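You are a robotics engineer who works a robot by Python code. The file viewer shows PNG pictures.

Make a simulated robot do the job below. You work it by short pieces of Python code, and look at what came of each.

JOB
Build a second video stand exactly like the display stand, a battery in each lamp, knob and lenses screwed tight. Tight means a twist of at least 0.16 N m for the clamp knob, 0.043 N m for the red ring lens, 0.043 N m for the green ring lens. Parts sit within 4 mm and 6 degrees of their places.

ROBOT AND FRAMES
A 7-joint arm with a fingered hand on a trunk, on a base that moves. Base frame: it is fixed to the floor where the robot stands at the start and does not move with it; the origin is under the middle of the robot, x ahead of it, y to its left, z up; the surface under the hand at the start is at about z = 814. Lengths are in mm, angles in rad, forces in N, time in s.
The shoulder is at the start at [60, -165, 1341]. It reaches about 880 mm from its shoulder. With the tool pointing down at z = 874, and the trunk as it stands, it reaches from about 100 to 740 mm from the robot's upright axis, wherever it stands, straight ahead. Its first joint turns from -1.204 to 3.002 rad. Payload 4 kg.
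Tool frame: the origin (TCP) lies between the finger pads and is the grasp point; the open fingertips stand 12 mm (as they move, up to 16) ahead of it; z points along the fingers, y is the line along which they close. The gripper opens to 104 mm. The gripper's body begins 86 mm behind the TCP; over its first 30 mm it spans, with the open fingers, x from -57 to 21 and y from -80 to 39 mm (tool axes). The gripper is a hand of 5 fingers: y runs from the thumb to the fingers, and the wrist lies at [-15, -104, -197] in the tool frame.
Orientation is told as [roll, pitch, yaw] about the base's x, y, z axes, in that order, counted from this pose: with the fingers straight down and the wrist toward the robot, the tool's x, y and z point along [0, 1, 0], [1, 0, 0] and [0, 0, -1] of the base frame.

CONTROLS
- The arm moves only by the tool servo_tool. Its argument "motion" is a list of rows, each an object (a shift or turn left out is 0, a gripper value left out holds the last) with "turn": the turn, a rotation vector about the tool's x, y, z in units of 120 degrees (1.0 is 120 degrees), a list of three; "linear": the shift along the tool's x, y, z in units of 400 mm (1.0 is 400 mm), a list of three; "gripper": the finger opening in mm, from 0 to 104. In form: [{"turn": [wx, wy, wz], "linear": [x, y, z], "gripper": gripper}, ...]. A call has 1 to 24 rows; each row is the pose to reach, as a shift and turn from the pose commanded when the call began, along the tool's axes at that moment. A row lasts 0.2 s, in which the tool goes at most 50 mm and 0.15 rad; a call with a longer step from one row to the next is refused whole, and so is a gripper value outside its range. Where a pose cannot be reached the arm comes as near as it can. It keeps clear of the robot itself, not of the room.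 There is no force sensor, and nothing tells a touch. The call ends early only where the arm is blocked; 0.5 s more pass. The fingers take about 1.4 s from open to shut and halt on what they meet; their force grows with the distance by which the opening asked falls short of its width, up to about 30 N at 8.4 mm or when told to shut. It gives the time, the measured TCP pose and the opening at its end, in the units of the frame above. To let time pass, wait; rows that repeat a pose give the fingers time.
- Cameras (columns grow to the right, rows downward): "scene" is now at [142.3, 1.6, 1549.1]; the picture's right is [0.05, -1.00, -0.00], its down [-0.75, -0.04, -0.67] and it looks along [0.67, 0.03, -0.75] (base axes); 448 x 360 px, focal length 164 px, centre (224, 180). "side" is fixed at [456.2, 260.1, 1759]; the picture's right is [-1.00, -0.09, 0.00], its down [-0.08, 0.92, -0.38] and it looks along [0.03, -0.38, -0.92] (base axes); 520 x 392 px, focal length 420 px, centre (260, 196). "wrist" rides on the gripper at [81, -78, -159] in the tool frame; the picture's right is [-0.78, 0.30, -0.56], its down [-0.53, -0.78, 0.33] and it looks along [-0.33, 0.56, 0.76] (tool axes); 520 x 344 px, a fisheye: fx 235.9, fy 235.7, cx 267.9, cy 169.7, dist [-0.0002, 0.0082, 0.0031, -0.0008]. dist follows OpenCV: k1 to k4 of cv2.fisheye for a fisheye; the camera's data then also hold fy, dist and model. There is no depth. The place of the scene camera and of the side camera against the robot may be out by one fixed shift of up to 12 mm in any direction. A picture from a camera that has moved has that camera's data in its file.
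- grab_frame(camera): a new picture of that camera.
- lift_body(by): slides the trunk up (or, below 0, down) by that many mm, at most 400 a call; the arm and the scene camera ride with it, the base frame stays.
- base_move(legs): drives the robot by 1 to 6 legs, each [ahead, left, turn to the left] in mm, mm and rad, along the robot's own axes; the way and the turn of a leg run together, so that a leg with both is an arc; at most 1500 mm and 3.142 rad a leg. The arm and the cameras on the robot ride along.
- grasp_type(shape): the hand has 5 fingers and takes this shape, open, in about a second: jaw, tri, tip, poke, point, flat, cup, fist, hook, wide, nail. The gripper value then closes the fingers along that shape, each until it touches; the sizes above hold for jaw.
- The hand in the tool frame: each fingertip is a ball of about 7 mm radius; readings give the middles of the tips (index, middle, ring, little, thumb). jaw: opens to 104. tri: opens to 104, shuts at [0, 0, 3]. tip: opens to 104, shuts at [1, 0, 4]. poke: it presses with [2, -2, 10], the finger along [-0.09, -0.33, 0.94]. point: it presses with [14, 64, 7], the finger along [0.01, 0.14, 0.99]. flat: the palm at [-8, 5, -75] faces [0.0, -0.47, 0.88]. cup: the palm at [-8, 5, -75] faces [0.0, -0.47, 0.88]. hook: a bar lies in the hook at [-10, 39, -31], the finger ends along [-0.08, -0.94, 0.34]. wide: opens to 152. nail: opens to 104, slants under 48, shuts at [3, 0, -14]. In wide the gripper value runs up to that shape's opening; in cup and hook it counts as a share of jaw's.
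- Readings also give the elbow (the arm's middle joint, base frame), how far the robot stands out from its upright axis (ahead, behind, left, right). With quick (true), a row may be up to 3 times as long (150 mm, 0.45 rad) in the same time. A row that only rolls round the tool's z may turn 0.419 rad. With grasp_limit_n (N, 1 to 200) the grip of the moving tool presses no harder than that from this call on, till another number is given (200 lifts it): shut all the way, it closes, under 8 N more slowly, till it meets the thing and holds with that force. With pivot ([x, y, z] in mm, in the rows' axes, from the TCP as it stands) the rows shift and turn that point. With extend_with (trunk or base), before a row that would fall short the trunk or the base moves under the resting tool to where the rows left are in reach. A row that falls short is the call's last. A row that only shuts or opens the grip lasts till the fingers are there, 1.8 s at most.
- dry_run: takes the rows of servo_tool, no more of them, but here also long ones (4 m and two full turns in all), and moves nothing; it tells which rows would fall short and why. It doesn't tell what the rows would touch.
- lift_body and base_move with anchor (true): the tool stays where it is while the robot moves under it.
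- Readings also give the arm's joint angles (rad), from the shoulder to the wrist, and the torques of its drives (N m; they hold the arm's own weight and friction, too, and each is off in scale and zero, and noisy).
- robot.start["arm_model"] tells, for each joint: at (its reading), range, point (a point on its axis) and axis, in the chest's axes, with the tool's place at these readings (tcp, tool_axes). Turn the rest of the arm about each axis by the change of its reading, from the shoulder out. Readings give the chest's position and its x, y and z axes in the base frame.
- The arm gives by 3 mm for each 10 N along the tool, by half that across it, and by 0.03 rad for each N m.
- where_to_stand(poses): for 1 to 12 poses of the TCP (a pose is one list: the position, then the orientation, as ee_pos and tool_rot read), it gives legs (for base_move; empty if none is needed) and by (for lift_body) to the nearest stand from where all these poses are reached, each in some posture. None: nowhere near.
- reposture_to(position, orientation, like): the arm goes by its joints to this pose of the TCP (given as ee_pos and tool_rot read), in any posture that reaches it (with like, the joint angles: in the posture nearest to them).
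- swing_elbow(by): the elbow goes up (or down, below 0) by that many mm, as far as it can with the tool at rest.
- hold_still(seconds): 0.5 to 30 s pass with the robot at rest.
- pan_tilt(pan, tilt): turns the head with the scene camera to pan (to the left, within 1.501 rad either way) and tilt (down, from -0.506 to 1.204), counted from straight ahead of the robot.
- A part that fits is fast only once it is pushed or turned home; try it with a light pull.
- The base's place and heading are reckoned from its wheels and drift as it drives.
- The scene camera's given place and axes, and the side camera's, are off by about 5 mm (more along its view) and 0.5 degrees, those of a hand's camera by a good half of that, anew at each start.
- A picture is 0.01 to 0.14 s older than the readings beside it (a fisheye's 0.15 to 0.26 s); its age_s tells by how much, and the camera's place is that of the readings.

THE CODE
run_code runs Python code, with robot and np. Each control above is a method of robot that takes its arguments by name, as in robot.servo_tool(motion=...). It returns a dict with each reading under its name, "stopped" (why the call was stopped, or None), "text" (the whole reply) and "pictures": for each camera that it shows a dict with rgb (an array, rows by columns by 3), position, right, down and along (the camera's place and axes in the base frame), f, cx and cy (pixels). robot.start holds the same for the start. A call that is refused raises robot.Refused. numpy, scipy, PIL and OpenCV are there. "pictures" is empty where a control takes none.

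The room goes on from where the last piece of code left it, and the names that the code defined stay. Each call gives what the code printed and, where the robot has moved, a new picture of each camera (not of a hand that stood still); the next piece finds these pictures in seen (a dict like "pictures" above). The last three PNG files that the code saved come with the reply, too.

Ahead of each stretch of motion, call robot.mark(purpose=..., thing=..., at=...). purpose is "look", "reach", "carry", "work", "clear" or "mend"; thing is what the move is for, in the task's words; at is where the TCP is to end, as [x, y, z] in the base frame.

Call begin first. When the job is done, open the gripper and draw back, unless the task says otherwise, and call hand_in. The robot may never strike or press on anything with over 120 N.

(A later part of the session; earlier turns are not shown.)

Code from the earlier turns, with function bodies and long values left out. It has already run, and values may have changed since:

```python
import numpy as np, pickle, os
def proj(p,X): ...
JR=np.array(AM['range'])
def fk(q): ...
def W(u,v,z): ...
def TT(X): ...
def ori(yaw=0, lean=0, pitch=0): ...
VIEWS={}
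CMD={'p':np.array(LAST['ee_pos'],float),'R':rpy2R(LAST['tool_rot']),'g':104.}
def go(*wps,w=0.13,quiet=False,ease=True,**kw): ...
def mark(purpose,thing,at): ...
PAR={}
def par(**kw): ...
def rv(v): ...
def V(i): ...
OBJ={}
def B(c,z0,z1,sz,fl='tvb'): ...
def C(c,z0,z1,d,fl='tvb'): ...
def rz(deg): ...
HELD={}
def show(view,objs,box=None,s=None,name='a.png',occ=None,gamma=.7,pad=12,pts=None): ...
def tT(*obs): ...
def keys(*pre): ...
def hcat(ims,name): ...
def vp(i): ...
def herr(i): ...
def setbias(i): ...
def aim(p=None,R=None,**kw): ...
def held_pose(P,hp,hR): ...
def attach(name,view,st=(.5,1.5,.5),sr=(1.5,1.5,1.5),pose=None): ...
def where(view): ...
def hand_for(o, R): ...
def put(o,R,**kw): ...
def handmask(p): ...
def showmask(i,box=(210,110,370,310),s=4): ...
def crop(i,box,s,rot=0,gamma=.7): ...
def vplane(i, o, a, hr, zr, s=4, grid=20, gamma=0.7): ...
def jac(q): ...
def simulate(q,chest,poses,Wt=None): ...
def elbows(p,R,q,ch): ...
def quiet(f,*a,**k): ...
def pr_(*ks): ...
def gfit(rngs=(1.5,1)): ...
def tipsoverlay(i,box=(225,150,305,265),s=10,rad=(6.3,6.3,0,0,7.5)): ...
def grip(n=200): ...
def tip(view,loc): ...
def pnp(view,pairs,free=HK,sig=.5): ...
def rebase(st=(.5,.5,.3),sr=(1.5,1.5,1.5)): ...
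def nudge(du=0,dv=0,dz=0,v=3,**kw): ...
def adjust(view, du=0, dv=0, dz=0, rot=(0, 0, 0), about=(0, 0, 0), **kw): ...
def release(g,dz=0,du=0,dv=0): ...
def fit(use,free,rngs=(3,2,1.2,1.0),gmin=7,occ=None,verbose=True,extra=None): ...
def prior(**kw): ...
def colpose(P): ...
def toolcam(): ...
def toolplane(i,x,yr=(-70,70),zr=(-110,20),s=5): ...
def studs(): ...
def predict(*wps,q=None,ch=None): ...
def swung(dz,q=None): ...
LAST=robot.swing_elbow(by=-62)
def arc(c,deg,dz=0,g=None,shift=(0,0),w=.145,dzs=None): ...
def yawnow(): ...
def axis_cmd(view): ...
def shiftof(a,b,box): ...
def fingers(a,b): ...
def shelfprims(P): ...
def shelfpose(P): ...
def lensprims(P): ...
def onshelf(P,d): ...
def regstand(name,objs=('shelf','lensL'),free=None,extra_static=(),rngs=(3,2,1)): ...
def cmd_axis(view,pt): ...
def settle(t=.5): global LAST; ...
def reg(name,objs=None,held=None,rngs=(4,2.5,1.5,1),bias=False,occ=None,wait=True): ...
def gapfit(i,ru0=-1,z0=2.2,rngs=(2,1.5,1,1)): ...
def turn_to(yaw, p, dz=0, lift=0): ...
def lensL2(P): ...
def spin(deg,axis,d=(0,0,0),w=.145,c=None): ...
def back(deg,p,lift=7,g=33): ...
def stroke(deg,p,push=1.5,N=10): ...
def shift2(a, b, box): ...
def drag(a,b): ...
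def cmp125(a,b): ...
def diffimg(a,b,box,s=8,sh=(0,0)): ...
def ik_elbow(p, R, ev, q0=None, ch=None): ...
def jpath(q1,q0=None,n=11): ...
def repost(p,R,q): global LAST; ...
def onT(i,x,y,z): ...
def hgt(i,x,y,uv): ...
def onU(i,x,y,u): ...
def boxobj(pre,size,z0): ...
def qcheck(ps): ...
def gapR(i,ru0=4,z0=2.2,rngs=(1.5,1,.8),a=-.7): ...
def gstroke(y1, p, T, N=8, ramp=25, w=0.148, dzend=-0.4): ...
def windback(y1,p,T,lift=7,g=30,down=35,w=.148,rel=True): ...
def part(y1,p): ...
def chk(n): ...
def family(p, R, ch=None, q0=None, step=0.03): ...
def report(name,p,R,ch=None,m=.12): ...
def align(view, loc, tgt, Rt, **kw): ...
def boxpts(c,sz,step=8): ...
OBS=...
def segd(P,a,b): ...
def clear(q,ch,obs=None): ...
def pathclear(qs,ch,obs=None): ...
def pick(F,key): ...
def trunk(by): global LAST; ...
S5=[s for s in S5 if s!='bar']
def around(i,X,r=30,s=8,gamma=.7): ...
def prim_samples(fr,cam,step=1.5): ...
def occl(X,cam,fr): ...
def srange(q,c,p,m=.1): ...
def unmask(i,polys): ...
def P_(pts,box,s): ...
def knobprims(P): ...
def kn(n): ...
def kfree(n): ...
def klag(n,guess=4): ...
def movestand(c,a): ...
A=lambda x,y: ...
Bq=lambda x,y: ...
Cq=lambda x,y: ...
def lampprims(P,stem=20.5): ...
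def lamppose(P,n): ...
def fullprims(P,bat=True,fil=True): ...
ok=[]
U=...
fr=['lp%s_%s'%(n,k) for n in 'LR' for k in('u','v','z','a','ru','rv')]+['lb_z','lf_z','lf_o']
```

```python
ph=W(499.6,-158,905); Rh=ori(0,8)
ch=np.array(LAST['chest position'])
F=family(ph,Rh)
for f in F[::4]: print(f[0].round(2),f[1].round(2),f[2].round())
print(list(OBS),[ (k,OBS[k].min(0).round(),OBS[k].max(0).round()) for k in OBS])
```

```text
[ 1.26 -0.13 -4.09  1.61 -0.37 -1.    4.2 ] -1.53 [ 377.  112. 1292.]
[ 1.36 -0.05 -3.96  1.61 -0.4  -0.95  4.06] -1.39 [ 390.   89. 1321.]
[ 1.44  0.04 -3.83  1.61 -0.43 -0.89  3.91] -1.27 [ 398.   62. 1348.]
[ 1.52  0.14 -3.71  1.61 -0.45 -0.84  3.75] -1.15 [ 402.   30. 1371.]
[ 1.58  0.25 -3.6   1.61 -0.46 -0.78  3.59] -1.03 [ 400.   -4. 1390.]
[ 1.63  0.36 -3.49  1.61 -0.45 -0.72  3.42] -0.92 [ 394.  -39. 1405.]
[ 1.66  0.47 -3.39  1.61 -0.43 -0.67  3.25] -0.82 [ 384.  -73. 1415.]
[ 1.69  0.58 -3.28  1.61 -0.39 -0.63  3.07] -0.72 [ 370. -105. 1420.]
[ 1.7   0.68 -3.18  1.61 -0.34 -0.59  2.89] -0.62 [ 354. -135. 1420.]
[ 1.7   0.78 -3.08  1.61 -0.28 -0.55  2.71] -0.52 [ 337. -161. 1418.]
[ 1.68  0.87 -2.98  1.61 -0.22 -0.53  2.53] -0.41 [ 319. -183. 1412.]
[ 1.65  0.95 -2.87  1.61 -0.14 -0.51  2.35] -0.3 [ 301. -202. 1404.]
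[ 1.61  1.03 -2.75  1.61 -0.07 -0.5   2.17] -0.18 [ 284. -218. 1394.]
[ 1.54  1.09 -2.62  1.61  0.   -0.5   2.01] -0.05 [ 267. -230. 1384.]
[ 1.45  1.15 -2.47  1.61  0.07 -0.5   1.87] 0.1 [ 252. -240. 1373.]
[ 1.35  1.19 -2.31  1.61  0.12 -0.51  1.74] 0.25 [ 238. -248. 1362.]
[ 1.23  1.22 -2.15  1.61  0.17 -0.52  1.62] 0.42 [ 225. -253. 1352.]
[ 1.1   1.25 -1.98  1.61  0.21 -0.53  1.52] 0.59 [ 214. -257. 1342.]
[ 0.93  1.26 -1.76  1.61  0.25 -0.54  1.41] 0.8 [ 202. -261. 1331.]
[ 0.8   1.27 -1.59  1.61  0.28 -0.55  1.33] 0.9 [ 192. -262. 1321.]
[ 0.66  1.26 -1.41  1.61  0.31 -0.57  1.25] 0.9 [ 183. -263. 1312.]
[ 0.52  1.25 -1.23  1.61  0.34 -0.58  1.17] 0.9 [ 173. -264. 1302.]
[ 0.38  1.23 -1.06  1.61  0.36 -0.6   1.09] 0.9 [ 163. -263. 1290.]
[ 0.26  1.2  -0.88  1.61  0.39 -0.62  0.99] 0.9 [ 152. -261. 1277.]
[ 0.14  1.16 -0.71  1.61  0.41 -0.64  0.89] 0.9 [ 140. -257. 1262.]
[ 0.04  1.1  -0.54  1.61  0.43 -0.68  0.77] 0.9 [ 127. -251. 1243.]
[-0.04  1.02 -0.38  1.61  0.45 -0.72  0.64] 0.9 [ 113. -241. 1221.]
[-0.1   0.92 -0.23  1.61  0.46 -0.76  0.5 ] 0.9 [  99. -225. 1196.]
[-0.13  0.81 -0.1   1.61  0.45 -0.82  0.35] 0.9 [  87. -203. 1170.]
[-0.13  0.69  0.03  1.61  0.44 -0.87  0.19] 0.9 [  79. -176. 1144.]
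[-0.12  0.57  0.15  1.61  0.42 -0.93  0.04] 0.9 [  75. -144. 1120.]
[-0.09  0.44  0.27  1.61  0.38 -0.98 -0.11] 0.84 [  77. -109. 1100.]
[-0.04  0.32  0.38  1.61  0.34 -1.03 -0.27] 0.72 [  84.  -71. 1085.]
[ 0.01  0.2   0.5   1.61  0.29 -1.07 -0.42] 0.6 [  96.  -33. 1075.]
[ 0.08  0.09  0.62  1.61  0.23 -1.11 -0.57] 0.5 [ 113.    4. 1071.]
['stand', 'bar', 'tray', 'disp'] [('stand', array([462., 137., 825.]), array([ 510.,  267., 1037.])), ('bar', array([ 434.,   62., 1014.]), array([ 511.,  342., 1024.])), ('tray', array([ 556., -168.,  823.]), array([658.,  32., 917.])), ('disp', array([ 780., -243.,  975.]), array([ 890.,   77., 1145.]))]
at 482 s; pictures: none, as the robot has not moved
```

```python
q0=np.array(LAST['joint angles'])
qt=min(F,key=lambda f:abs(f[2][1]+110)+(1000 if f[2][2]>1200 else 0))[0]; print(qt)
jpath(qt)
pathclear([q0+(qt-q0)*t for t in np.linspace(0,1,21)],ch)
F0=family(CMD['p'],CMD['R'])
for f in F0[::5]: print(f[0].round(2),f[1].round(2),f[2].round(),clear(f[0],ch).round())
```

```text
[-0.09  0.44  0.27  1.61  0.38 -0.98 -0.11]
0.0 tcp [ 484.  149. 1185.] z [ 0. -0. -1.] elbow [ 243.    1. 1119.] wrist [ 382.  120. 1382.]
0.1 tcp [ 467.   88. 1126.] z [-0.16  0.02 -0.99] elbow [ 197.    5. 1094.] wrist [ 396.   68. 1337.]
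0.2 tcp [ 424.   24. 1062.] z [-0.34  0.06 -0.94] elbow [ 146.    7. 1077.] wrist [ 392.   10. 1283.]
0.3 tcp [ 353.  -39. 1001.] z [-0.51  0.11 -0.85] elbow [  92.   10. 1067.] wrist [ 365.  -52. 1225.]
0.4 tcp [255. -96. 956.] z [-0.66  0.19 -0.72] elbow [  36.   13. 1067.] wrist [ 312. -112. 1171.]
0.5 tcp [ 136. -142.  934.] z [-0.78  0.28 -0.57] elbow [ -20.   16. 1076.] wrist [ 236. -168. 1132.]
0.6 tcp [   5. -174.  942.] z [-0.83  0.39 -0.39] elbow [ -74.   21. 1095.] wrist [ 141. -216. 1114.]
0.7 tcp [-127. -189.  983.] z [-0.83  0.52 -0.22] elbow [-125.   26. 1122.] wrist [  35. -252. 1124.]
0.8 tcp [-248. -185. 1056.] z [-0.76  0.64 -0.07] elbow [-171.   33. 1158.] wrist [ -73. -272. 1166.]
0.9 tcp [-347. -162. 1155.] z [-0.65  0.76  0.03] elbow [-209.   42. 1201.] wrist [-172. -274. 1237.]
1.0 tcp [-416. -120. 1271.] z [-0.51  0.86  0.07] elbow [-240.   53. 1250.] wrist [-250. -257. 1333.]
clearance upper,fore,wrist,hand,cam [204. 210. 194. 104. 146.] at [0 5 6 5 7] of 21
[ 3.05  1.08 -4.31  1.8   0.96  0.78  2.59] -1.74 [ 363.  -51. 1538.] [467. 213. 196.  95. 194.]
[ 3.    1.16 -4.22  1.8   1.11  0.74  2.36] -1.66 [ 362.  -76. 1519.] [460. 213. 196.  95. 194.]
[ 2.93  1.25 -4.11  1.8   1.23  0.68  2.15] -1.54 [ 359. -101. 1495.] [449. 213. 196.  95. 194.]
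[ 2.83  1.34 -3.97  1.8   1.33  0.6   1.96] -1.4 [ 354. -126. 1466.] [436. 213. 196.  95. 194.]
[ 2.7   1.42 -3.8   1.8   1.39  0.51  1.79] -1.23 [ 346. -146. 1432.] [420. 213. 196.  95. 194.]
[ 2.56  1.48 -3.61  1.8   1.42  0.42  1.66] -1.04 [ 337. -161. 1397.] [401. 213. 196.  95. 194.]
[ 2.39  1.52 -3.4   1.8   1.43  0.34  1.54] -0.84 [ 327. -170. 1363.] [382. 213. 196.  95. 194.]
[ 2.22  1.53 -3.2   1.8   1.43  0.25  1.43] -0.63 [ 315. -174. 1329.] [363. 213. 196.  95. 194.]
[ 2.05  1.52 -2.99  1.8   1.42  0.17  1.33] -0.42 [ 303. -174. 1295.] [344. 213. 196.  95. 194.]
[ 1.88  1.48 -2.78  1.8   1.4   0.08  1.23] -0.22 [ 289. -168. 1260.] [325. 213. 196.  95. 194.]
[ 1.73  1.42 -2.58  1.8   1.36 -0.01  1.13] -0.01 [ 273. -157. 1225.] [305. 211. 196.  95. 194.]
[ 1.58  1.33 -2.39  1.8   1.32 -0.1   1.01] 0.18 [ 255. -137. 1188.] [285. 204. 196.  95. 194.]
[ 1.47  1.21 -2.21  1.8   1.25 -0.2   0.88] 0.35 [ 236. -108. 1153.] [267. 197. 196.  95. 194.]
[ 1.37  1.07 -2.06  1.8   1.17 -0.3   0.73] 0.51 [ 216.  -70. 1122.] [253. 190. 196.  95. 194.]
[ 1.3   0.88 -1.89  1.8   1.06 -0.4   0.54] 0.68 [ 193.  -14. 1095.] [247. 187. 196.  95. 194.]
[ 1.26  0.72 -1.76  1.8   0.95 -0.47  0.38] 0.71 [ 177.   38. 1084.] [247. 184. 196.  95. 194.]
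[ 1.25  0.55 -1.65  1.8   0.82 -0.51  0.2 ] 0.71 [ 164.   92. 1084.] [236. 178. 196.  95. 194.]
[ 1.25  0.38 -1.53  1.8   0.7  -0.54  0.03] 0.71 [ 156.  145. 1094.] [234. 177. 196.  95. 194.]
[ 1.28  0.22 -1.4   1.8   0.57 -0.54 -0.15] 0.62 [ 152.  195. 1114.] [241. 180. 196.  95. 194.]
[ 1.33  0.06 -1.27  1.8   0.45 -0.52 -0.32] 0.46 [ 152.  239. 1142.] [251. 187. 196.  95. 194.]
[ 1.41 -0.08 -1.11  1.8   0.34 -0.48 -0.48] 0.32 [ 156.  276. 1176.] [267. 196. 196.  95. 194.]
[ 1.52 -0.19 -0.93  1.8   0.24 -0.43 -0.62] 0.21 [ 162.  304. 1212.] [286. 204. 196.  95. 194.]
[ 1.67 -0.28 -0.73  1.8   0.16 -0.38 -0.74] 0.12 [ 170.  323. 1246.] [306. 209. 196.  95. 194.]
[ 1.83 -0.34 -0.52  1.8   0.1  -0.32 -0.84] 0.06 [ 179.  336. 1278.] [324. 213. 196.  95. 194.]
[ 2.   -0.38 -0.31  1.8   0.05 -0.27 -0.93] 0.02 [ 188.  343. 1308.] [341. 213. 196.  95. 194.]
[ 2.17 -0.39 -0.09  1.8   0.01 -0.22 -1.01] 0.01 [ 197.  347. 1336.] [357. 213. 196.  95. 194.]
[ 2.35 -0.39  0.12  1.8  -0.03 -0.16 -1.09] 0.01 [ 207.  347. 1363.] [373. 213. 196.  95. 194.]
[ 2.53 -0.36  0.34  1.8  -0.07 -0.1  -1.17] 0.04 [ 218.  344. 1392.] [390. 213. 196.  95. 194.]
at 482 s; pictures: none, as the robot has not moved
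```

```python
q0=np.array(robot.start['arm_model']['at'])
import types,dis
def used_globals():
    out={}
    def walk(co,nm):
        for i in dis.get_instructions(co):
            if i.opname=='LOAD_GLOBAL': out.setdefault(i.argval,set()).add(nm)
        for c_ in co.co_consts:
            if isinstance(c_,types.CodeType): walk(c_,nm)
    G_=globals()
    for k_,f_ in list(G_.items())+list(OBJ.items()):
        if isinstance(f_,types.FunctionType) and f_.__globals__ is G_: walk(f_.__code__,k_)
    return {k_:sorted(v_)[:3] for k_,v_ in out.items() if k_ in G_ and not isinstance(G_[k_],(types.FunctionType,types.ModuleType,type))}
print(used_globals())
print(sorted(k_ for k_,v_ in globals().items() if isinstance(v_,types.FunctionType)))
ch=np.array(LAST['chest position']); qc=np.array(LAST['joint angles'])
print(fk(qc)[0]+ch,LAST['ee_pos'])
FF=family(ph,Rh)
for f_ in FF[::6]: print(f_[0].round(2),f_[1].round(2),f_[2].round())
```

```text
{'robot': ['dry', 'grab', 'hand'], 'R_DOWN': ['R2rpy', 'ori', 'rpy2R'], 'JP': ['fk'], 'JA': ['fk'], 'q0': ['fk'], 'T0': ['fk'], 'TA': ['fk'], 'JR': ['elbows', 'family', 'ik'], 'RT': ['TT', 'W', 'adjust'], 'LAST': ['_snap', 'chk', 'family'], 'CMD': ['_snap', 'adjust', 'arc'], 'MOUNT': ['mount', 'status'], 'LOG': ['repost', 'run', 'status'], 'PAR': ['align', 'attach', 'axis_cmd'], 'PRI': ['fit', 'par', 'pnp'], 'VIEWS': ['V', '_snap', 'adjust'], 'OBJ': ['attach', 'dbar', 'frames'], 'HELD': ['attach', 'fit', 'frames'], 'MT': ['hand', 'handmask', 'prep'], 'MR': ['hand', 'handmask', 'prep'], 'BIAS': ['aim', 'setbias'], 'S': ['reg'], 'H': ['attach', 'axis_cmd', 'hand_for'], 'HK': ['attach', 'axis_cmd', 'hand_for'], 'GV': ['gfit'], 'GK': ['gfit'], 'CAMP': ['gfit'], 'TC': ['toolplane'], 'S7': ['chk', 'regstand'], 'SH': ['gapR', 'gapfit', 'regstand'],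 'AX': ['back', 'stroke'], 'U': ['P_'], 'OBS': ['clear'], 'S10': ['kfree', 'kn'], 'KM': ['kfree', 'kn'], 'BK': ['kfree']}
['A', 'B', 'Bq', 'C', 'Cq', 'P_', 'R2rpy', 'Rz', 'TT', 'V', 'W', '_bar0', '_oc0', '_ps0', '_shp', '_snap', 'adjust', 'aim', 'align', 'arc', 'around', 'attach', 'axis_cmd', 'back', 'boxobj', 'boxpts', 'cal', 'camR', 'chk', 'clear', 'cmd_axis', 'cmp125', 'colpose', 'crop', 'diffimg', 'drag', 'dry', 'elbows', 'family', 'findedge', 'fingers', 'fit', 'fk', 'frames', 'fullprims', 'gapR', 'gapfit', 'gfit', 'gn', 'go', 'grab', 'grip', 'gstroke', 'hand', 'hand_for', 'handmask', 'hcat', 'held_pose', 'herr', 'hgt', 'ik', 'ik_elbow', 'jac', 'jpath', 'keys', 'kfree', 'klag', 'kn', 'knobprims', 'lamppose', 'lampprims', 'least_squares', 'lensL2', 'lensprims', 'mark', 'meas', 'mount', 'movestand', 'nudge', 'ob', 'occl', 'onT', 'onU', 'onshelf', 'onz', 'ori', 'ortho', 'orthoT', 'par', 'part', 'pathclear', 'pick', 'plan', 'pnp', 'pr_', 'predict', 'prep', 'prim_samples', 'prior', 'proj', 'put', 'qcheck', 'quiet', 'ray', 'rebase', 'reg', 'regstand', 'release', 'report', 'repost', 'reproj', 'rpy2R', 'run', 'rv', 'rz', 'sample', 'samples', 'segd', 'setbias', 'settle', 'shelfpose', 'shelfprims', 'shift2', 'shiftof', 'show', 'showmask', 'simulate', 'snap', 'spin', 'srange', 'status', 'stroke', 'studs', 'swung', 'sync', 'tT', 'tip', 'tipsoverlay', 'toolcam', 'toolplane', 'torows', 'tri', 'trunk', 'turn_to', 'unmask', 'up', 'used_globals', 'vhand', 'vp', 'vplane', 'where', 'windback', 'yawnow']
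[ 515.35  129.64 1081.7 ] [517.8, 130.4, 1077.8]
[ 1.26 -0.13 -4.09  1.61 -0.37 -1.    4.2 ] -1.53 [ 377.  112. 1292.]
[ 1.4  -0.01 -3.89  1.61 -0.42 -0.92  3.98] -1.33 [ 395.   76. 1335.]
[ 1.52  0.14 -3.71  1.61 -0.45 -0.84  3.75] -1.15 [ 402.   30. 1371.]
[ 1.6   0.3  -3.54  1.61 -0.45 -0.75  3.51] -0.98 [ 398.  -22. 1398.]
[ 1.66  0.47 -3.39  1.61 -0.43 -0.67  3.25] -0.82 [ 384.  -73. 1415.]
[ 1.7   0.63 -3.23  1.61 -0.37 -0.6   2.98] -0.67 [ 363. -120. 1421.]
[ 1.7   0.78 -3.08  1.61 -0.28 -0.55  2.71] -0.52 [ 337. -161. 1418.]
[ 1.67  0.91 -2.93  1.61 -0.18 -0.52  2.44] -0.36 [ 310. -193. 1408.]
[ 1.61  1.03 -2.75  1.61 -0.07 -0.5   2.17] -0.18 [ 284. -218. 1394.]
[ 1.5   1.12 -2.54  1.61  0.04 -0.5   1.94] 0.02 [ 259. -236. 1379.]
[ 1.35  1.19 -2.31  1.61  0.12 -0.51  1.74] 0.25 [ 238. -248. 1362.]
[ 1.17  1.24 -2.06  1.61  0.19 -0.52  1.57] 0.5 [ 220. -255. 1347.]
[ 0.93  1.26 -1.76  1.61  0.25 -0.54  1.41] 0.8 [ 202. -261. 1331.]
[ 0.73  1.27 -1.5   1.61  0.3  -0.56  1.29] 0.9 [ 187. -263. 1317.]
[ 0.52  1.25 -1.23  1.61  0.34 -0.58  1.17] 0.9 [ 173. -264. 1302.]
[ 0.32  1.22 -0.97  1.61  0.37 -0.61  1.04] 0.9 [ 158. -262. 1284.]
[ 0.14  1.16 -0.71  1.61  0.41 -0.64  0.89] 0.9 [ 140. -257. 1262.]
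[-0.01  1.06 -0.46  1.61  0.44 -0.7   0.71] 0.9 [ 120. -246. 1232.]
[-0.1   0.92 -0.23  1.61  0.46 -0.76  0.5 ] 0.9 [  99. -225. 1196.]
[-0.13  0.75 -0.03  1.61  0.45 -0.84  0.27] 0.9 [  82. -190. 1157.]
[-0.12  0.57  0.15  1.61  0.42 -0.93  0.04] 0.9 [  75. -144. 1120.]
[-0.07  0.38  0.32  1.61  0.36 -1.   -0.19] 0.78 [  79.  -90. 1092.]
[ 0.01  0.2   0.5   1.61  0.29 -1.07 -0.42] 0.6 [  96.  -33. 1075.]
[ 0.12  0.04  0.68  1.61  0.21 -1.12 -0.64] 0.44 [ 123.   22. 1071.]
at 482 s; pictures: none, as the robot has not moved
```

```python
qt=min(FF,key=lambda f:abs(f[2][1]+110)+(1000 if f[2][2]>1200 else 0))[0]; print(qt)
OBS['bar']=np.array([(rz(-5.03)@x)+[489.3,203.7,0] for x in np.vstack([boxpts((0,0,1019),(36,280,10)),boxpts((-35,0,1019),(45,36,10)),boxpts((0,0,1033),(36,36,18))])])
jpath(qt)
pathclear([qc+(qt-qc)*t for t in np.linspace(0,1,21)],ch)
F0=family(CMD['p'],CMD['R'])
for f_ in F0[::6]: print(f_[0].round(2),f_[1].round(2),f_[2].round(),clear(f_[0],ch).round())
```

```text
[-0.09  0.44  0.27  1.61  0.38 -0.98 -0.11]
0.0 tcp [ 493.  198. 1082.] z [ 0.01 -0.01 -1.  ] elbow [ 330. -169. 1377.] wrist [ 418.  124. 1279.]
0.1 tcp [ 510.  234. 1096.] z [ 0.08  0.06 -1.  ] elbow [ 332. -158. 1342.] wrist [ 427.  143. 1283.]
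0.2 tcp [ 529.  257. 1111.] z [ 0.14  0.12 -0.98] elbow [ 328. -148. 1306.] wrist [ 436.  153. 1286.]
0.3 tcp [ 551.  265. 1122.] z [ 0.19  0.17 -0.97] elbow [ 318. -139. 1269.] wrist [ 448.  153. 1287.]
0.4 tcp [ 575.  254. 1127.] z [ 0.24  0.19 -0.95] elbow [ 301. -132. 1233.] wrist [ 461.  142. 1282.]
0.5 tcp [ 599.  225. 1120.] z [ 0.27  0.2  -0.94] elbow [ 277. -126. 1200.] wrist [ 473.  118. 1271.]
0.6 tcp [ 617.  176. 1098.] z [ 0.28  0.17 -0.94] elbow [ 247. -121. 1169.] wrist [ 482.   83. 1250.]
0.7 tcp [ 623.  110. 1062.] z [ 0.27  0.11 -0.96] elbow [ 211. -117. 1143.] wrist [ 482.   36. 1220.]
0.8 tcp [ 609.   29. 1014.] z [ 0.22  0.04 -0.97] elbow [ 171. -113. 1122.] wrist [ 471.  -19. 1183.]
0.9 tcp [570. -62. 959.] z [ 0.13 -0.05 -0.99] elbow [ 125. -111. 1107.] wrist [ 442.  -80. 1142.]
1.0 tcp [ 500. -158.  905.] z [ 0.   -0.14 -0.99] elbow [  77. -109. 1100.] wrist [ 395. -145. 1102.]
clearance upper,fore,wrist,hand,cam [261. 135. 118.  79.  66.] at [11 16 16 16 18] of 21
[ 2.16 -0.42 -3.34  2.01 -0.78 -0.73  3.82] -0.81 [ 311.  213. 1563.] [469. 202. 185.  88. 189.]
[ 2.19 -0.24 -3.21  2.01 -0.71 -0.59  3.59] -0.64 [ 330.  160. 1581.] [476. 202. 185.  88. 189.]
[ 2.19 -0.08 -3.1   2.01 -0.59 -0.49  3.33] -0.53 [ 343.  110. 1586.] [480. 202. 185.  88. 189.]
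[ 2.18  0.04 -3.01  2.01 -0.42 -0.43  3.06] -0.44 [ 352.   69. 1584.] [478. 202. 185.  88. 189.]
[ 2.16  0.15 -2.93  2.01 -0.24 -0.39  2.78] -0.36 [ 357.   35. 1577.] [475. 202. 185.  88. 189.]
[ 2.14  0.25 -2.85  2.01 -0.04 -0.37  2.51] -0.29 [ 361.    5. 1567.] [471. 202. 185.  88. 189.]
[ 2.1   0.34 -2.78  2.01  0.16 -0.38  2.23] -0.21 [ 363.  -24. 1554.] [466. 202. 185.  88. 189.]
[ 2.06  0.43 -2.69  2.01  0.35 -0.41  1.96] -0.13 [ 363.  -52. 1537.] [460. 202. 185.  88. 189.]
[ 2.    0.53 -2.58  2.01  0.52 -0.46  1.69] -0.01 [ 361.  -82. 1514.] [451. 202. 185.  88. 189.]
[ 1.9   0.64 -2.43  2.01  0.65 -0.54  1.45] 0.13 [ 357. -112. 1483.] [438. 202. 185.  88. 189.]
[ 1.76  0.74 -2.24  2.01  0.74 -0.64  1.23] 0.32 [ 349. -139. 1444.] [421. 202. 185.  88. 189.]
[ 1.59  0.82 -2.02  2.01  0.79 -0.74  1.06] 0.5 [ 339. -159. 1403.] [400. 202. 185.  88. 189.]
[ 1.36  0.87 -1.74  2.01  0.8  -0.86  0.89] 0.5 [ 324. -172. 1355.] [374. 202. 185.  88. 189.]
[ 1.16  0.87 -1.49  2.01  0.8  -0.96  0.77] 0.5 [ 310. -175. 1314.] [350. 202. 185.  88. 189.]
[ 0.95  0.85 -1.24  2.01  0.78 -1.07  0.65] 0.5 [ 294. -171. 1273.] [326. 202. 185.  88. 189.]
[ 0.76  0.78 -1.    2.01  0.74 -1.17  0.53] 0.5 [ 276. -159. 1230.] [301. 202. 185.  88. 189.]
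[ 0.59  0.67 -0.77  2.01  0.69 -1.29  0.39] 0.5 [ 254. -136. 1186.] [275. 197. 185.  88. 189.]
[ 0.45  0.53 -0.56  2.01  0.61 -1.41  0.23] 0.5 [ 231. -100. 1144.] [252. 187. 185.  88. 189.]
[ 0.35  0.35 -0.38  2.01  0.51 -1.52  0.05] 0.49 [ 207.  -50. 1110.] [236. 178. 185.  88. 189.]
[ 0.29  0.15 -0.22  2.01  0.38 -1.61 -0.15] 0.39 [ 185.    9. 1089.] [232. 176. 185.  88. 189.]
[ 0.26 -0.05 -0.07  2.01  0.24 -1.68 -0.35] 0.33 [ 168.   73. 1083.] [238. 179. 185.  88. 189.]
[ 0.26 -0.25  0.07  2.01  0.09 -1.72 -0.56] 0.15 [ 157.  137. 1092.] [232. 176. 185.  88. 189.]
[ 0.29 -0.44  0.22  2.01 -0.06 -1.72 -0.77] -0.04 [ 152.  197. 1115.] [238. 179. 185.  88. 189.]
[ 0.36 -0.63  0.39  2.01 -0.2  -1.69 -0.98] -0.23 [ 152.  249. 1150.] [254. 188. 185.  88. 189.]
at 482 s; pictures: none, as the robot has not moved
```

```python
for v_ in ['69w','40w','41w','85w','86w','101w','103w','9w','10w','11w','70w','71w','72w']:
    if v_ in VIEWS: print(v_,TT(V(v_)['position']).round(),proj(V(v_),W(546,-203,850))[0].round())
hcat([around('69w',(546,-203,848),32,7),around('85w',(546,-203,848),32,7),around('86w',(546,-203,848),32,7)],'a.png')
hcat([around('10w',(546,-203,848),32,7),around('40w',(546,-203,848),32,7),around('127s',(546,-203,848),16,14)],'b.png')
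```

```text
69w [ 388.  -92. 1019.] [266. 127.]
40w [ 362.  -53. 1049.] [314. 173.]
41w [ 364.  -54. 1002.] [341. 160.]
85w [ 481.  -21. 1048.] [235. 246.]
86w [482. -26. 997.] [268. 248.]
101w [ 671.  -47. 1042.] [302. 164.]
103w [ 604.  187. 1227.] [98. 62.]
9w [ 530.   15. 1131.] [207. 284.]
10w [ 560.  -58. 1108.] [158. 284.]
11w [ 562.  -83. 1032.] [170. 297.]
70w [387. -95. 989.] [284. 113.]
71w [ 445.   34. 1111.] [-21. 410.]
72w [ 443.   35. 1106.] [-22. 414.]
69w (232, 95, 296, 159) [ 388.  -92. 1019.]
85w (202, 214, 266, 278) [ 481.  -21. 1048.]
86w (234, 215, 298, 279) [482. -26. 997.]
10w (125, 251, 189, 315) [ 560.  -58. 1108.]
40w (281, 141, 345, 205) [ 362.  -53. 1049.]
127s (239, 118, 271, 150) [ 417.  313. 1759.]
at 482 s; pictures: a.png, b.png
```

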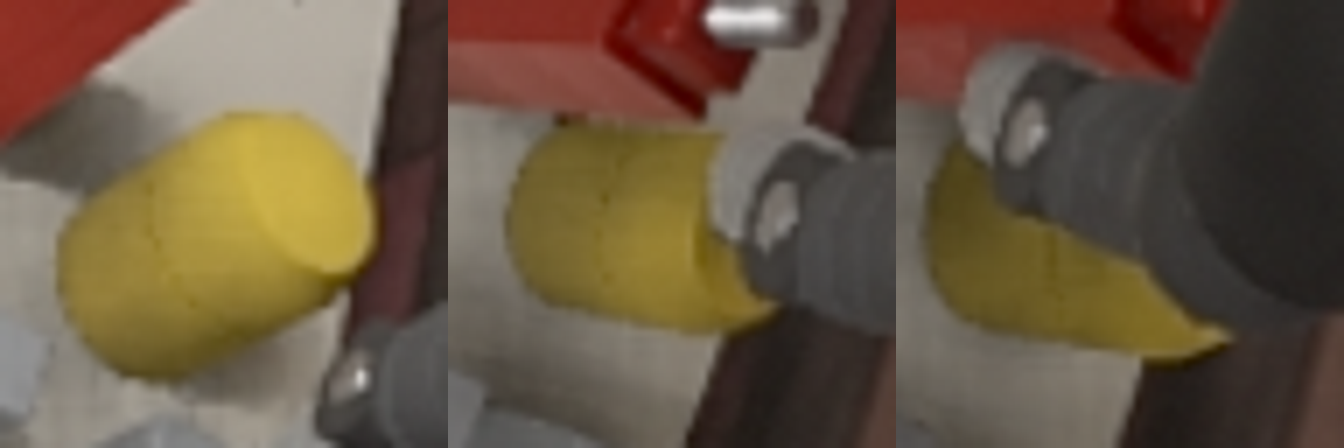

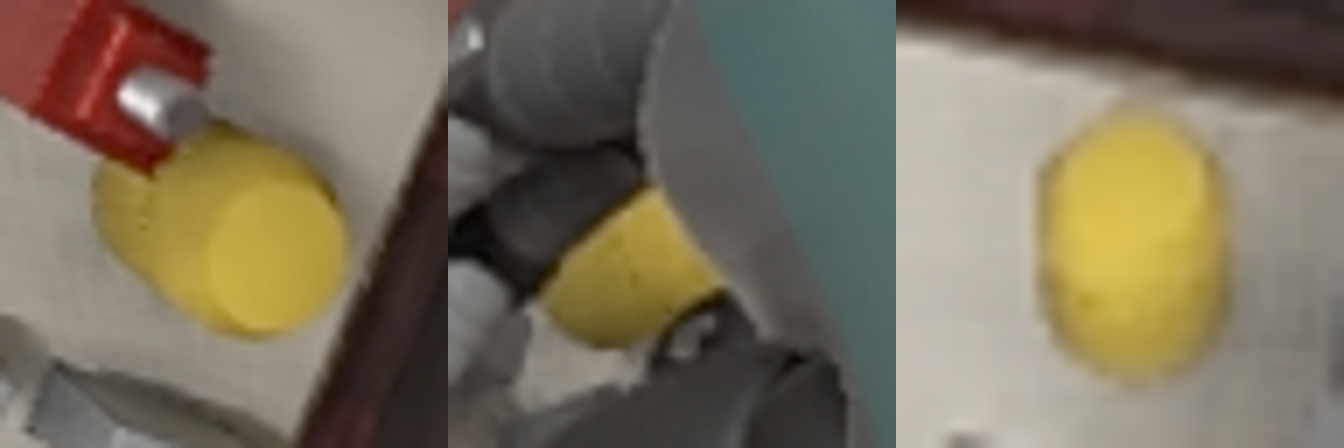

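```python
def foamprims(P): return [C((0,0),0,P.fm_h1,P.fm_D,'vb'),C((0,0),P.fm_H-.2,P.fm_H,P.fm_d,'t')]
OBJ['foam']=lambda P:((P.fm_u,P.fm_v,P.fm_z),rv(np.radians([P.fm_ru,P.fm_rv,0])),foamprims(P))
a_=tT(('69w',(232+305/7,95+190/7)),('10w',(125+275/7,251+255/7)),('127s',(239+(1137-896)/14,118+185/14))); print(a_)
par(fm_u=(a_[0][0],5),fm_v=(a_[0][1],5),fm_z=(822.55,.01),fm_ru=(0,.01),fm_rv=(0,.01),fm_D=(30,4),fm_d=(22,4),fm_H=(a_[0][2]-822.55,4),fm_h1=(34,.1))
fit({'69w':['foam'],'10w':['foam'],'127s':['foam'],'85w':['foam']},['fm_u','fm_v','fm_D','fm_d','fm_H'],rngs=(3,2,1.5,1),gmin=5)
hcat([show(v_,['foam'],name=None,s=8) for v_ in('69w','10w','85w')],'a.png')
```

```text
(array([ 545.16, -203.25,  865.08]), [[-0.1, 0.1], [-0.2, 0.3], [-0.2, -0.1]])
fm_u=545.58(0.10) fm_v=-204.29(0.13) fm_D=33.74(0.20) fm_d=25.99(0.19) fm_H=42.71(0.19)
{'69w': (109, 0.13), '10w': (90, 0.19), '127s': (48, 0.26), '85w': (69, 0.24)}
69w box (227, 99, 297, 162) s 8
10w box (125, 254, 186, 310) s 8
85w box (197, 219, 259, 273) s 8
at 482 s; pictures: a.png
```

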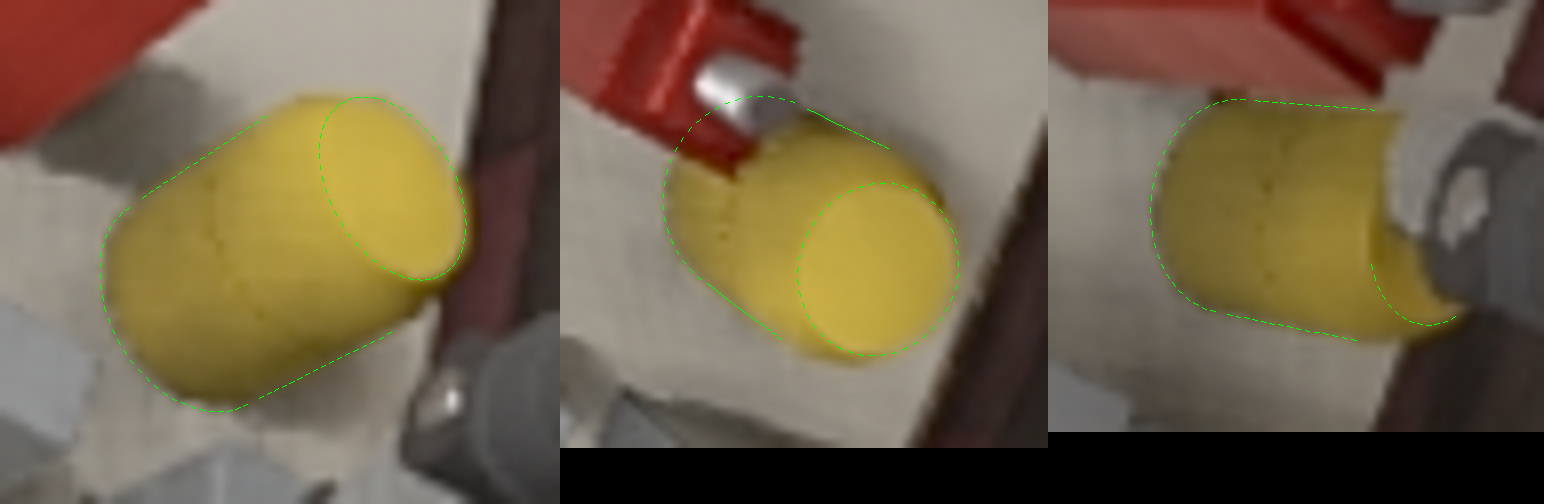

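```python
mark('reach','battery',W(499.6,-158,852))
HELD.clear()
repost(ph,Rh,qt)
S5=[x for x in S5 if x not in('base','remote')]; print(S5)
TR=['t1','lamp1','lamp2','dbase','mic','bat1','bat2','phone','filB','filO','foam']
reg('128',TR,bias=True)
show('128w',TR,box=(0,0,520,344),s=2,name='a.png');
```

```text
elbow [  74.62 -112.21 1100.9 ] [-0.096, 0.449, 0.26, 1.616, 0.375, -0.979, -0.099] [ 499.51 -157.57  904.7 ]
['t2', 't1', 'lamp1', 'lamp2', 'dbase', 'mic', 'bat1', 'bat2', 'phone', 'filB', 'filO']
128 hand [ 499.33 -157.58  904.37] err [-0.27  0.42 -0.63] [0.05 0.18 0.07] corr [-0.37 -0.22  0.19  0.05 -0.04 -0.02] {'128w': (2066, 0.17)} open 46.6 tq [6.9, 9.36, 3.06, 6.44, 0.18, 0.75, 0.07]
128w box (0, 0, 520, 344) s 2
at 486 s; pictures: scene, wrist, side, a.png
```

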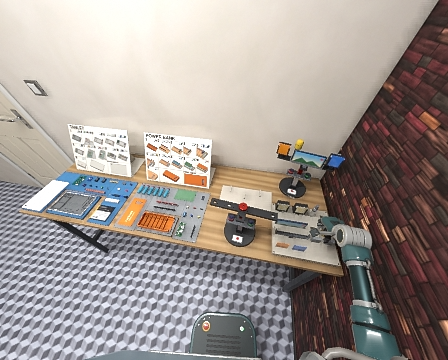

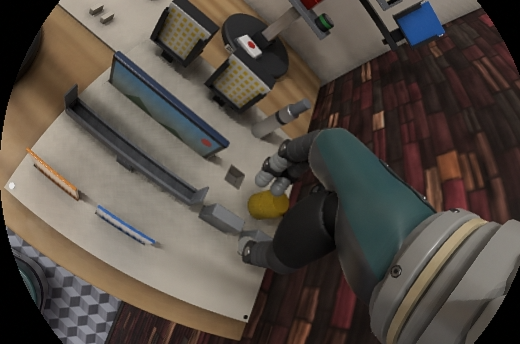

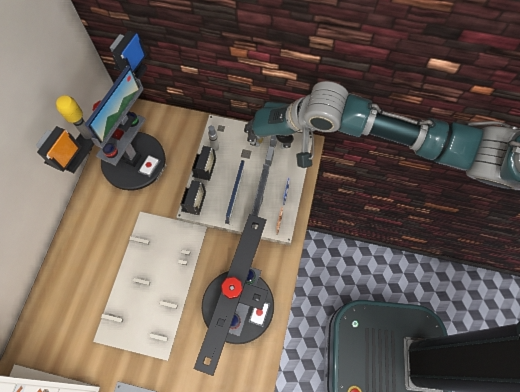

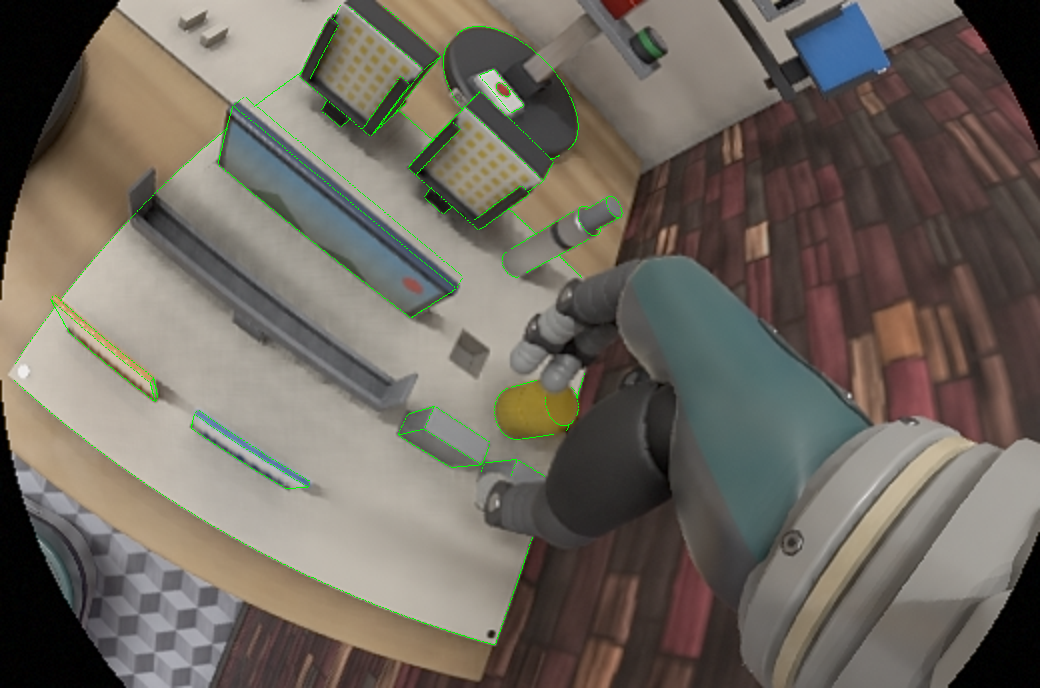

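```python
fit({'128w':TR,'69w':['t1','bat1','bat2','filB','filO','phone','mic','foam']},vp('128w')+keys('bt1_') if False else vp('128w')+['bt1_u','bt1_v','bt1_z','bt1_a','bt1_rv','bt1_ru'],rngs=(1.5,1))
hcat([show('128w',['bat1'],name=None,s=10,occ=TR),crop('128w',(190,195,255,245),10)],'a.png')
crop('128w',(55,75,220,215),8).save('b.png')
crop('128w',(140,0,285,120),9).save('c.png')
```

```text
128wtx=-0.36(0.21) 128wty=-0.23(0.18) 128wtz=0.19(0.11) 128wrx=0.05(0.03) 128wry=-0.04(0.04) 128wrz=-0.02(0.03) bt1_u=499.57(0.30) bt1_v=-157.80(0.24) bt1_z=853.38(0.61) bt1_a=0.16(0.50) bt1_rv=0.85(0.62) bt1_ru=-0.06(0.43)
{'128w': (2064, 0.16), '69w': (1397, 0.18)}
128w box (187, 191, 256, 245) s 10
at 486 s; pictures: a.png, b.png, c.png
```

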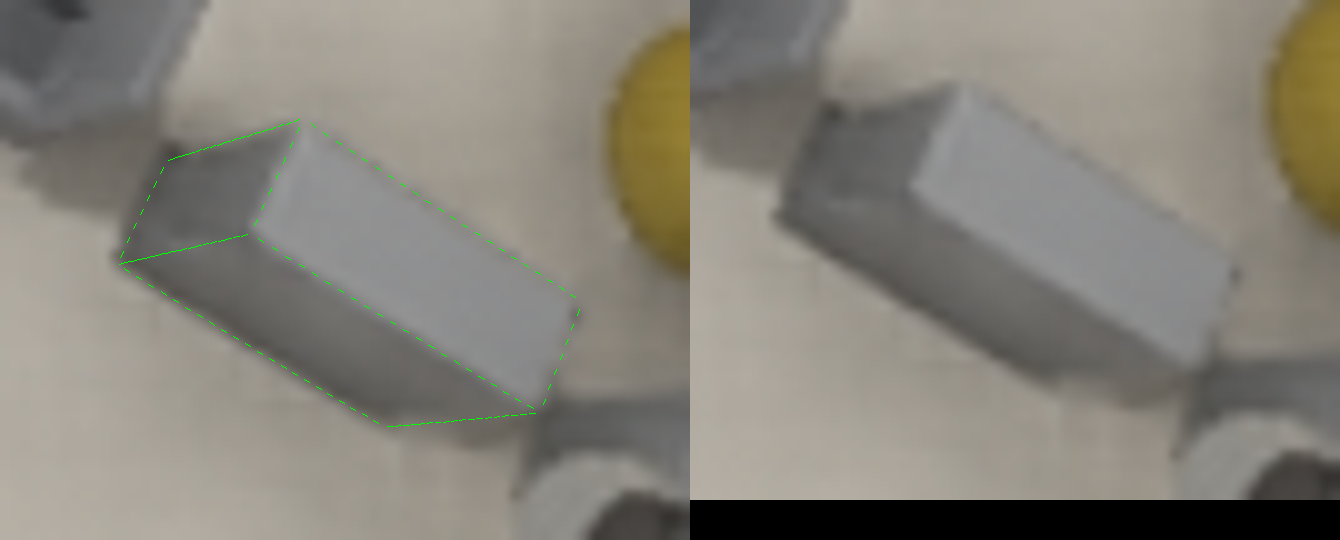

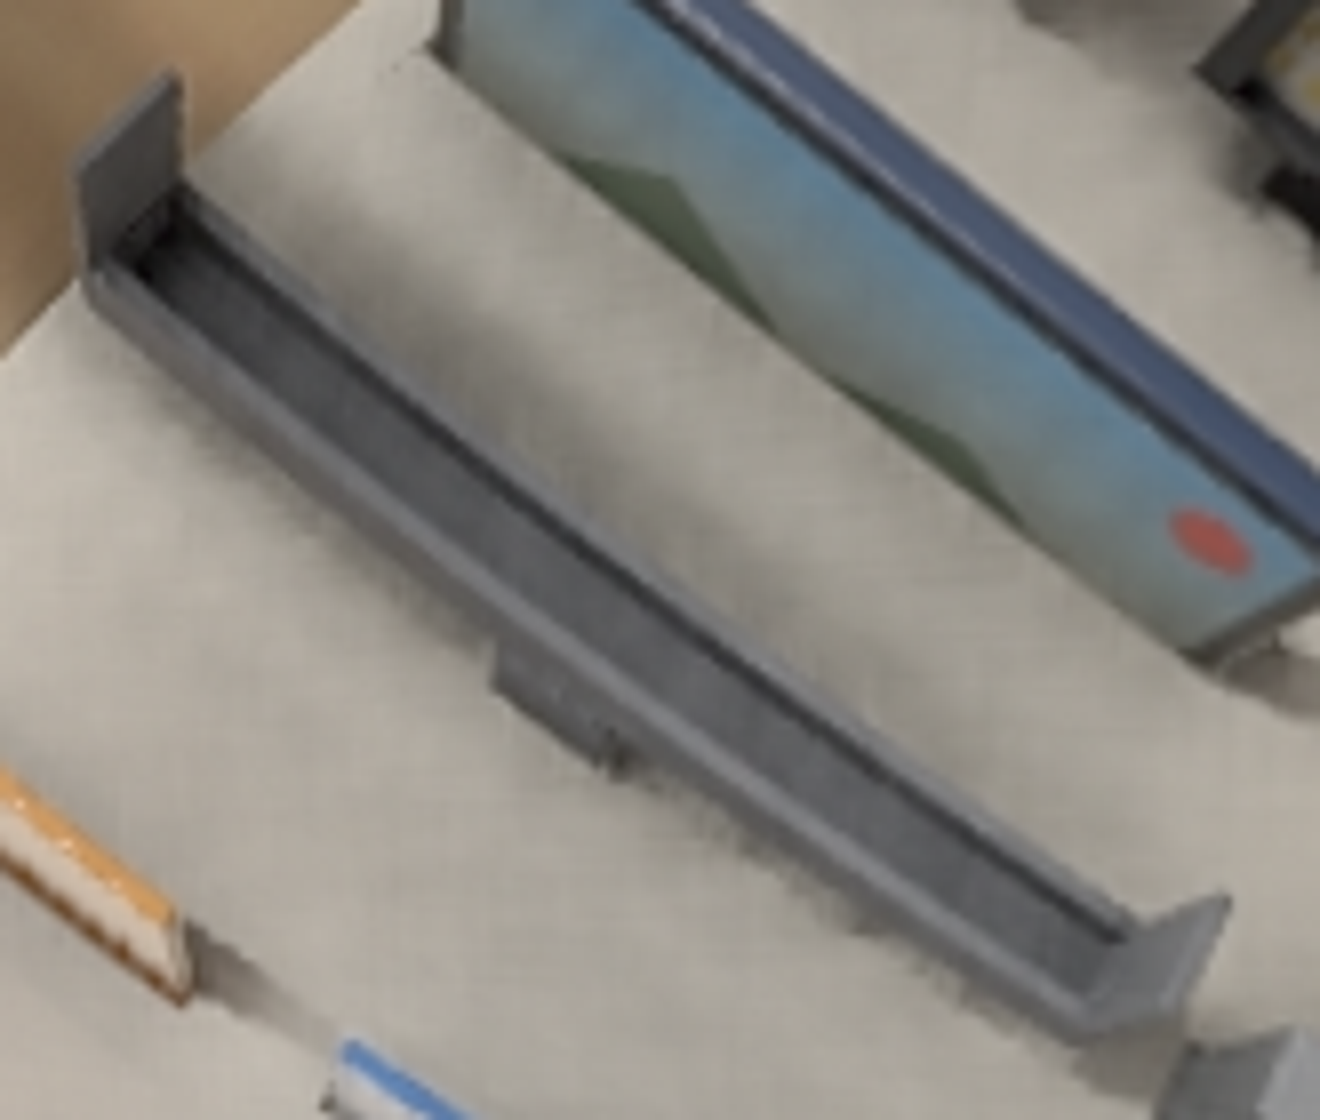

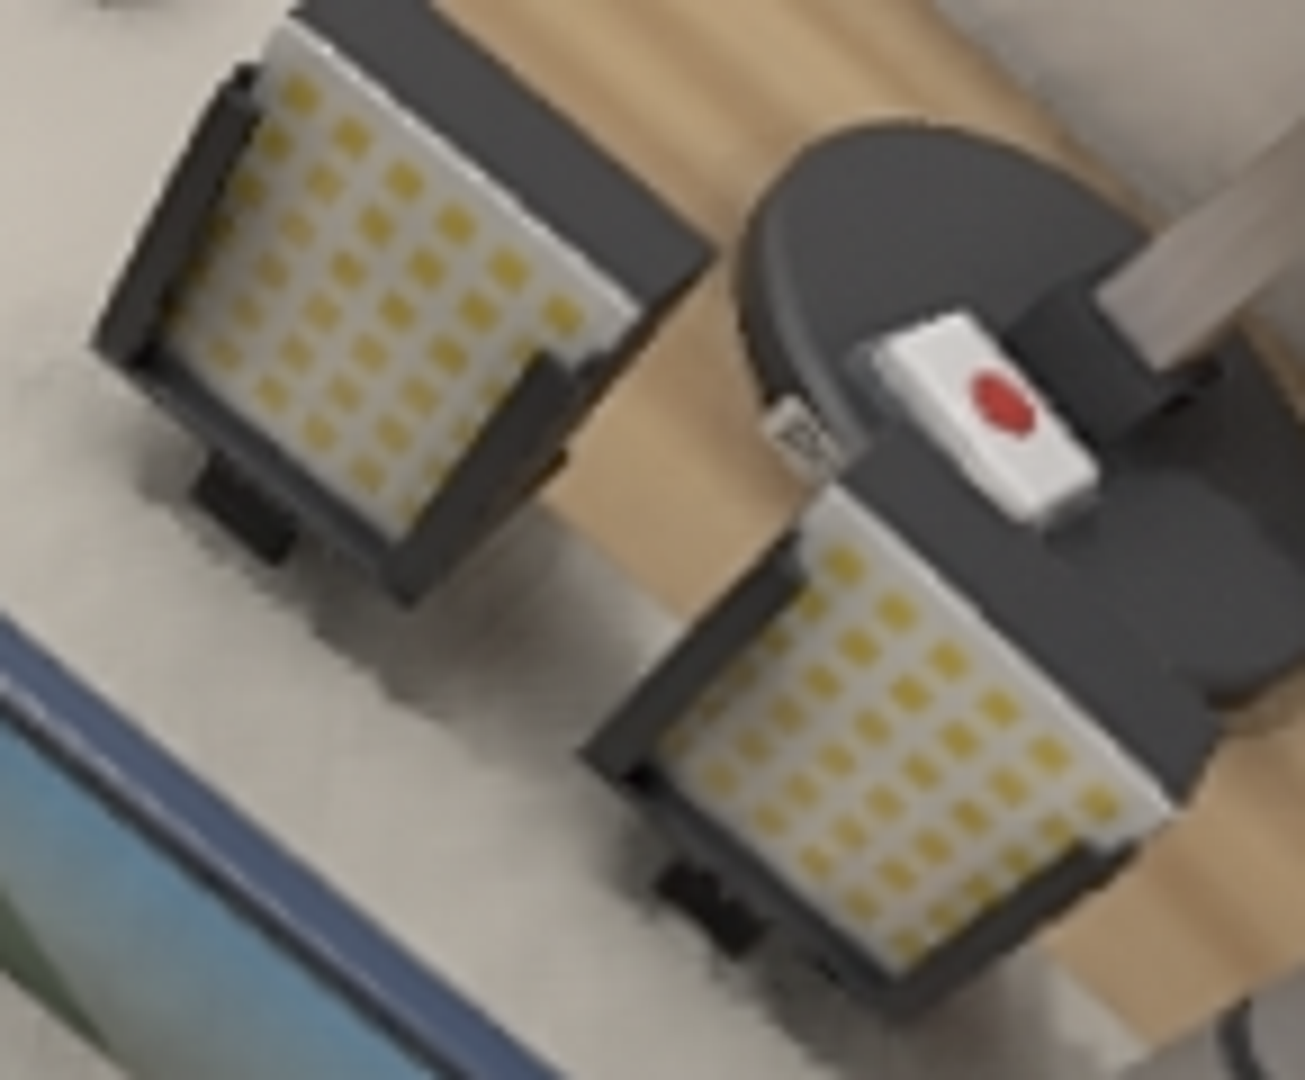

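```python
go(aim(W(499.5,-157.9,866),ori(0.2,0),g=26,b=6),aim(W(499.5,-157.9,851),v=10))
TR2=[x for x in TR if x not in('bat1','bat2','foam')]
reg('129',TR2,occ=TR)
print(LAST['fingertips'])
show('129w',['bat1'],box=(205,130,325,260),s=8,name='a.png');
```

```text
t 487.7 T [ 498.67 -156.8   850.7 ] err [-1.1   1.52 -0.93] [ 0.13 -0.07 -0.11] ee-err [-0.54  1.32 -0.33] open 24.4 tq [7.32, 9.22, 2.51, 6.43, 0.2, 0.88, 0.1] 
129 hand [ 499.01 -156.16  850.94] err [-0.76  2.16 -0.7 ] [ 0.12 -0.09 -0.03] corr [-0.45 -0.25 -0.04  0.06 -0.03 -0.05] {'129w': (1732, 0.16)} open 25.8 tq [7.29, 9.16, 2.72, 6.01, 0.27, 0.75, 0.07]
[[7.5, 20.8, 4.2], [-9.0, 20.7, 4.0], [-25.5, -7.2, -54.8], [-36.1, -8.1, -62.2], [0.9, -21.2, 3.7]]
129w box (205, 130, 325, 260) s 8
at 488 s; pictures: scene, wrist, side, a.png
```

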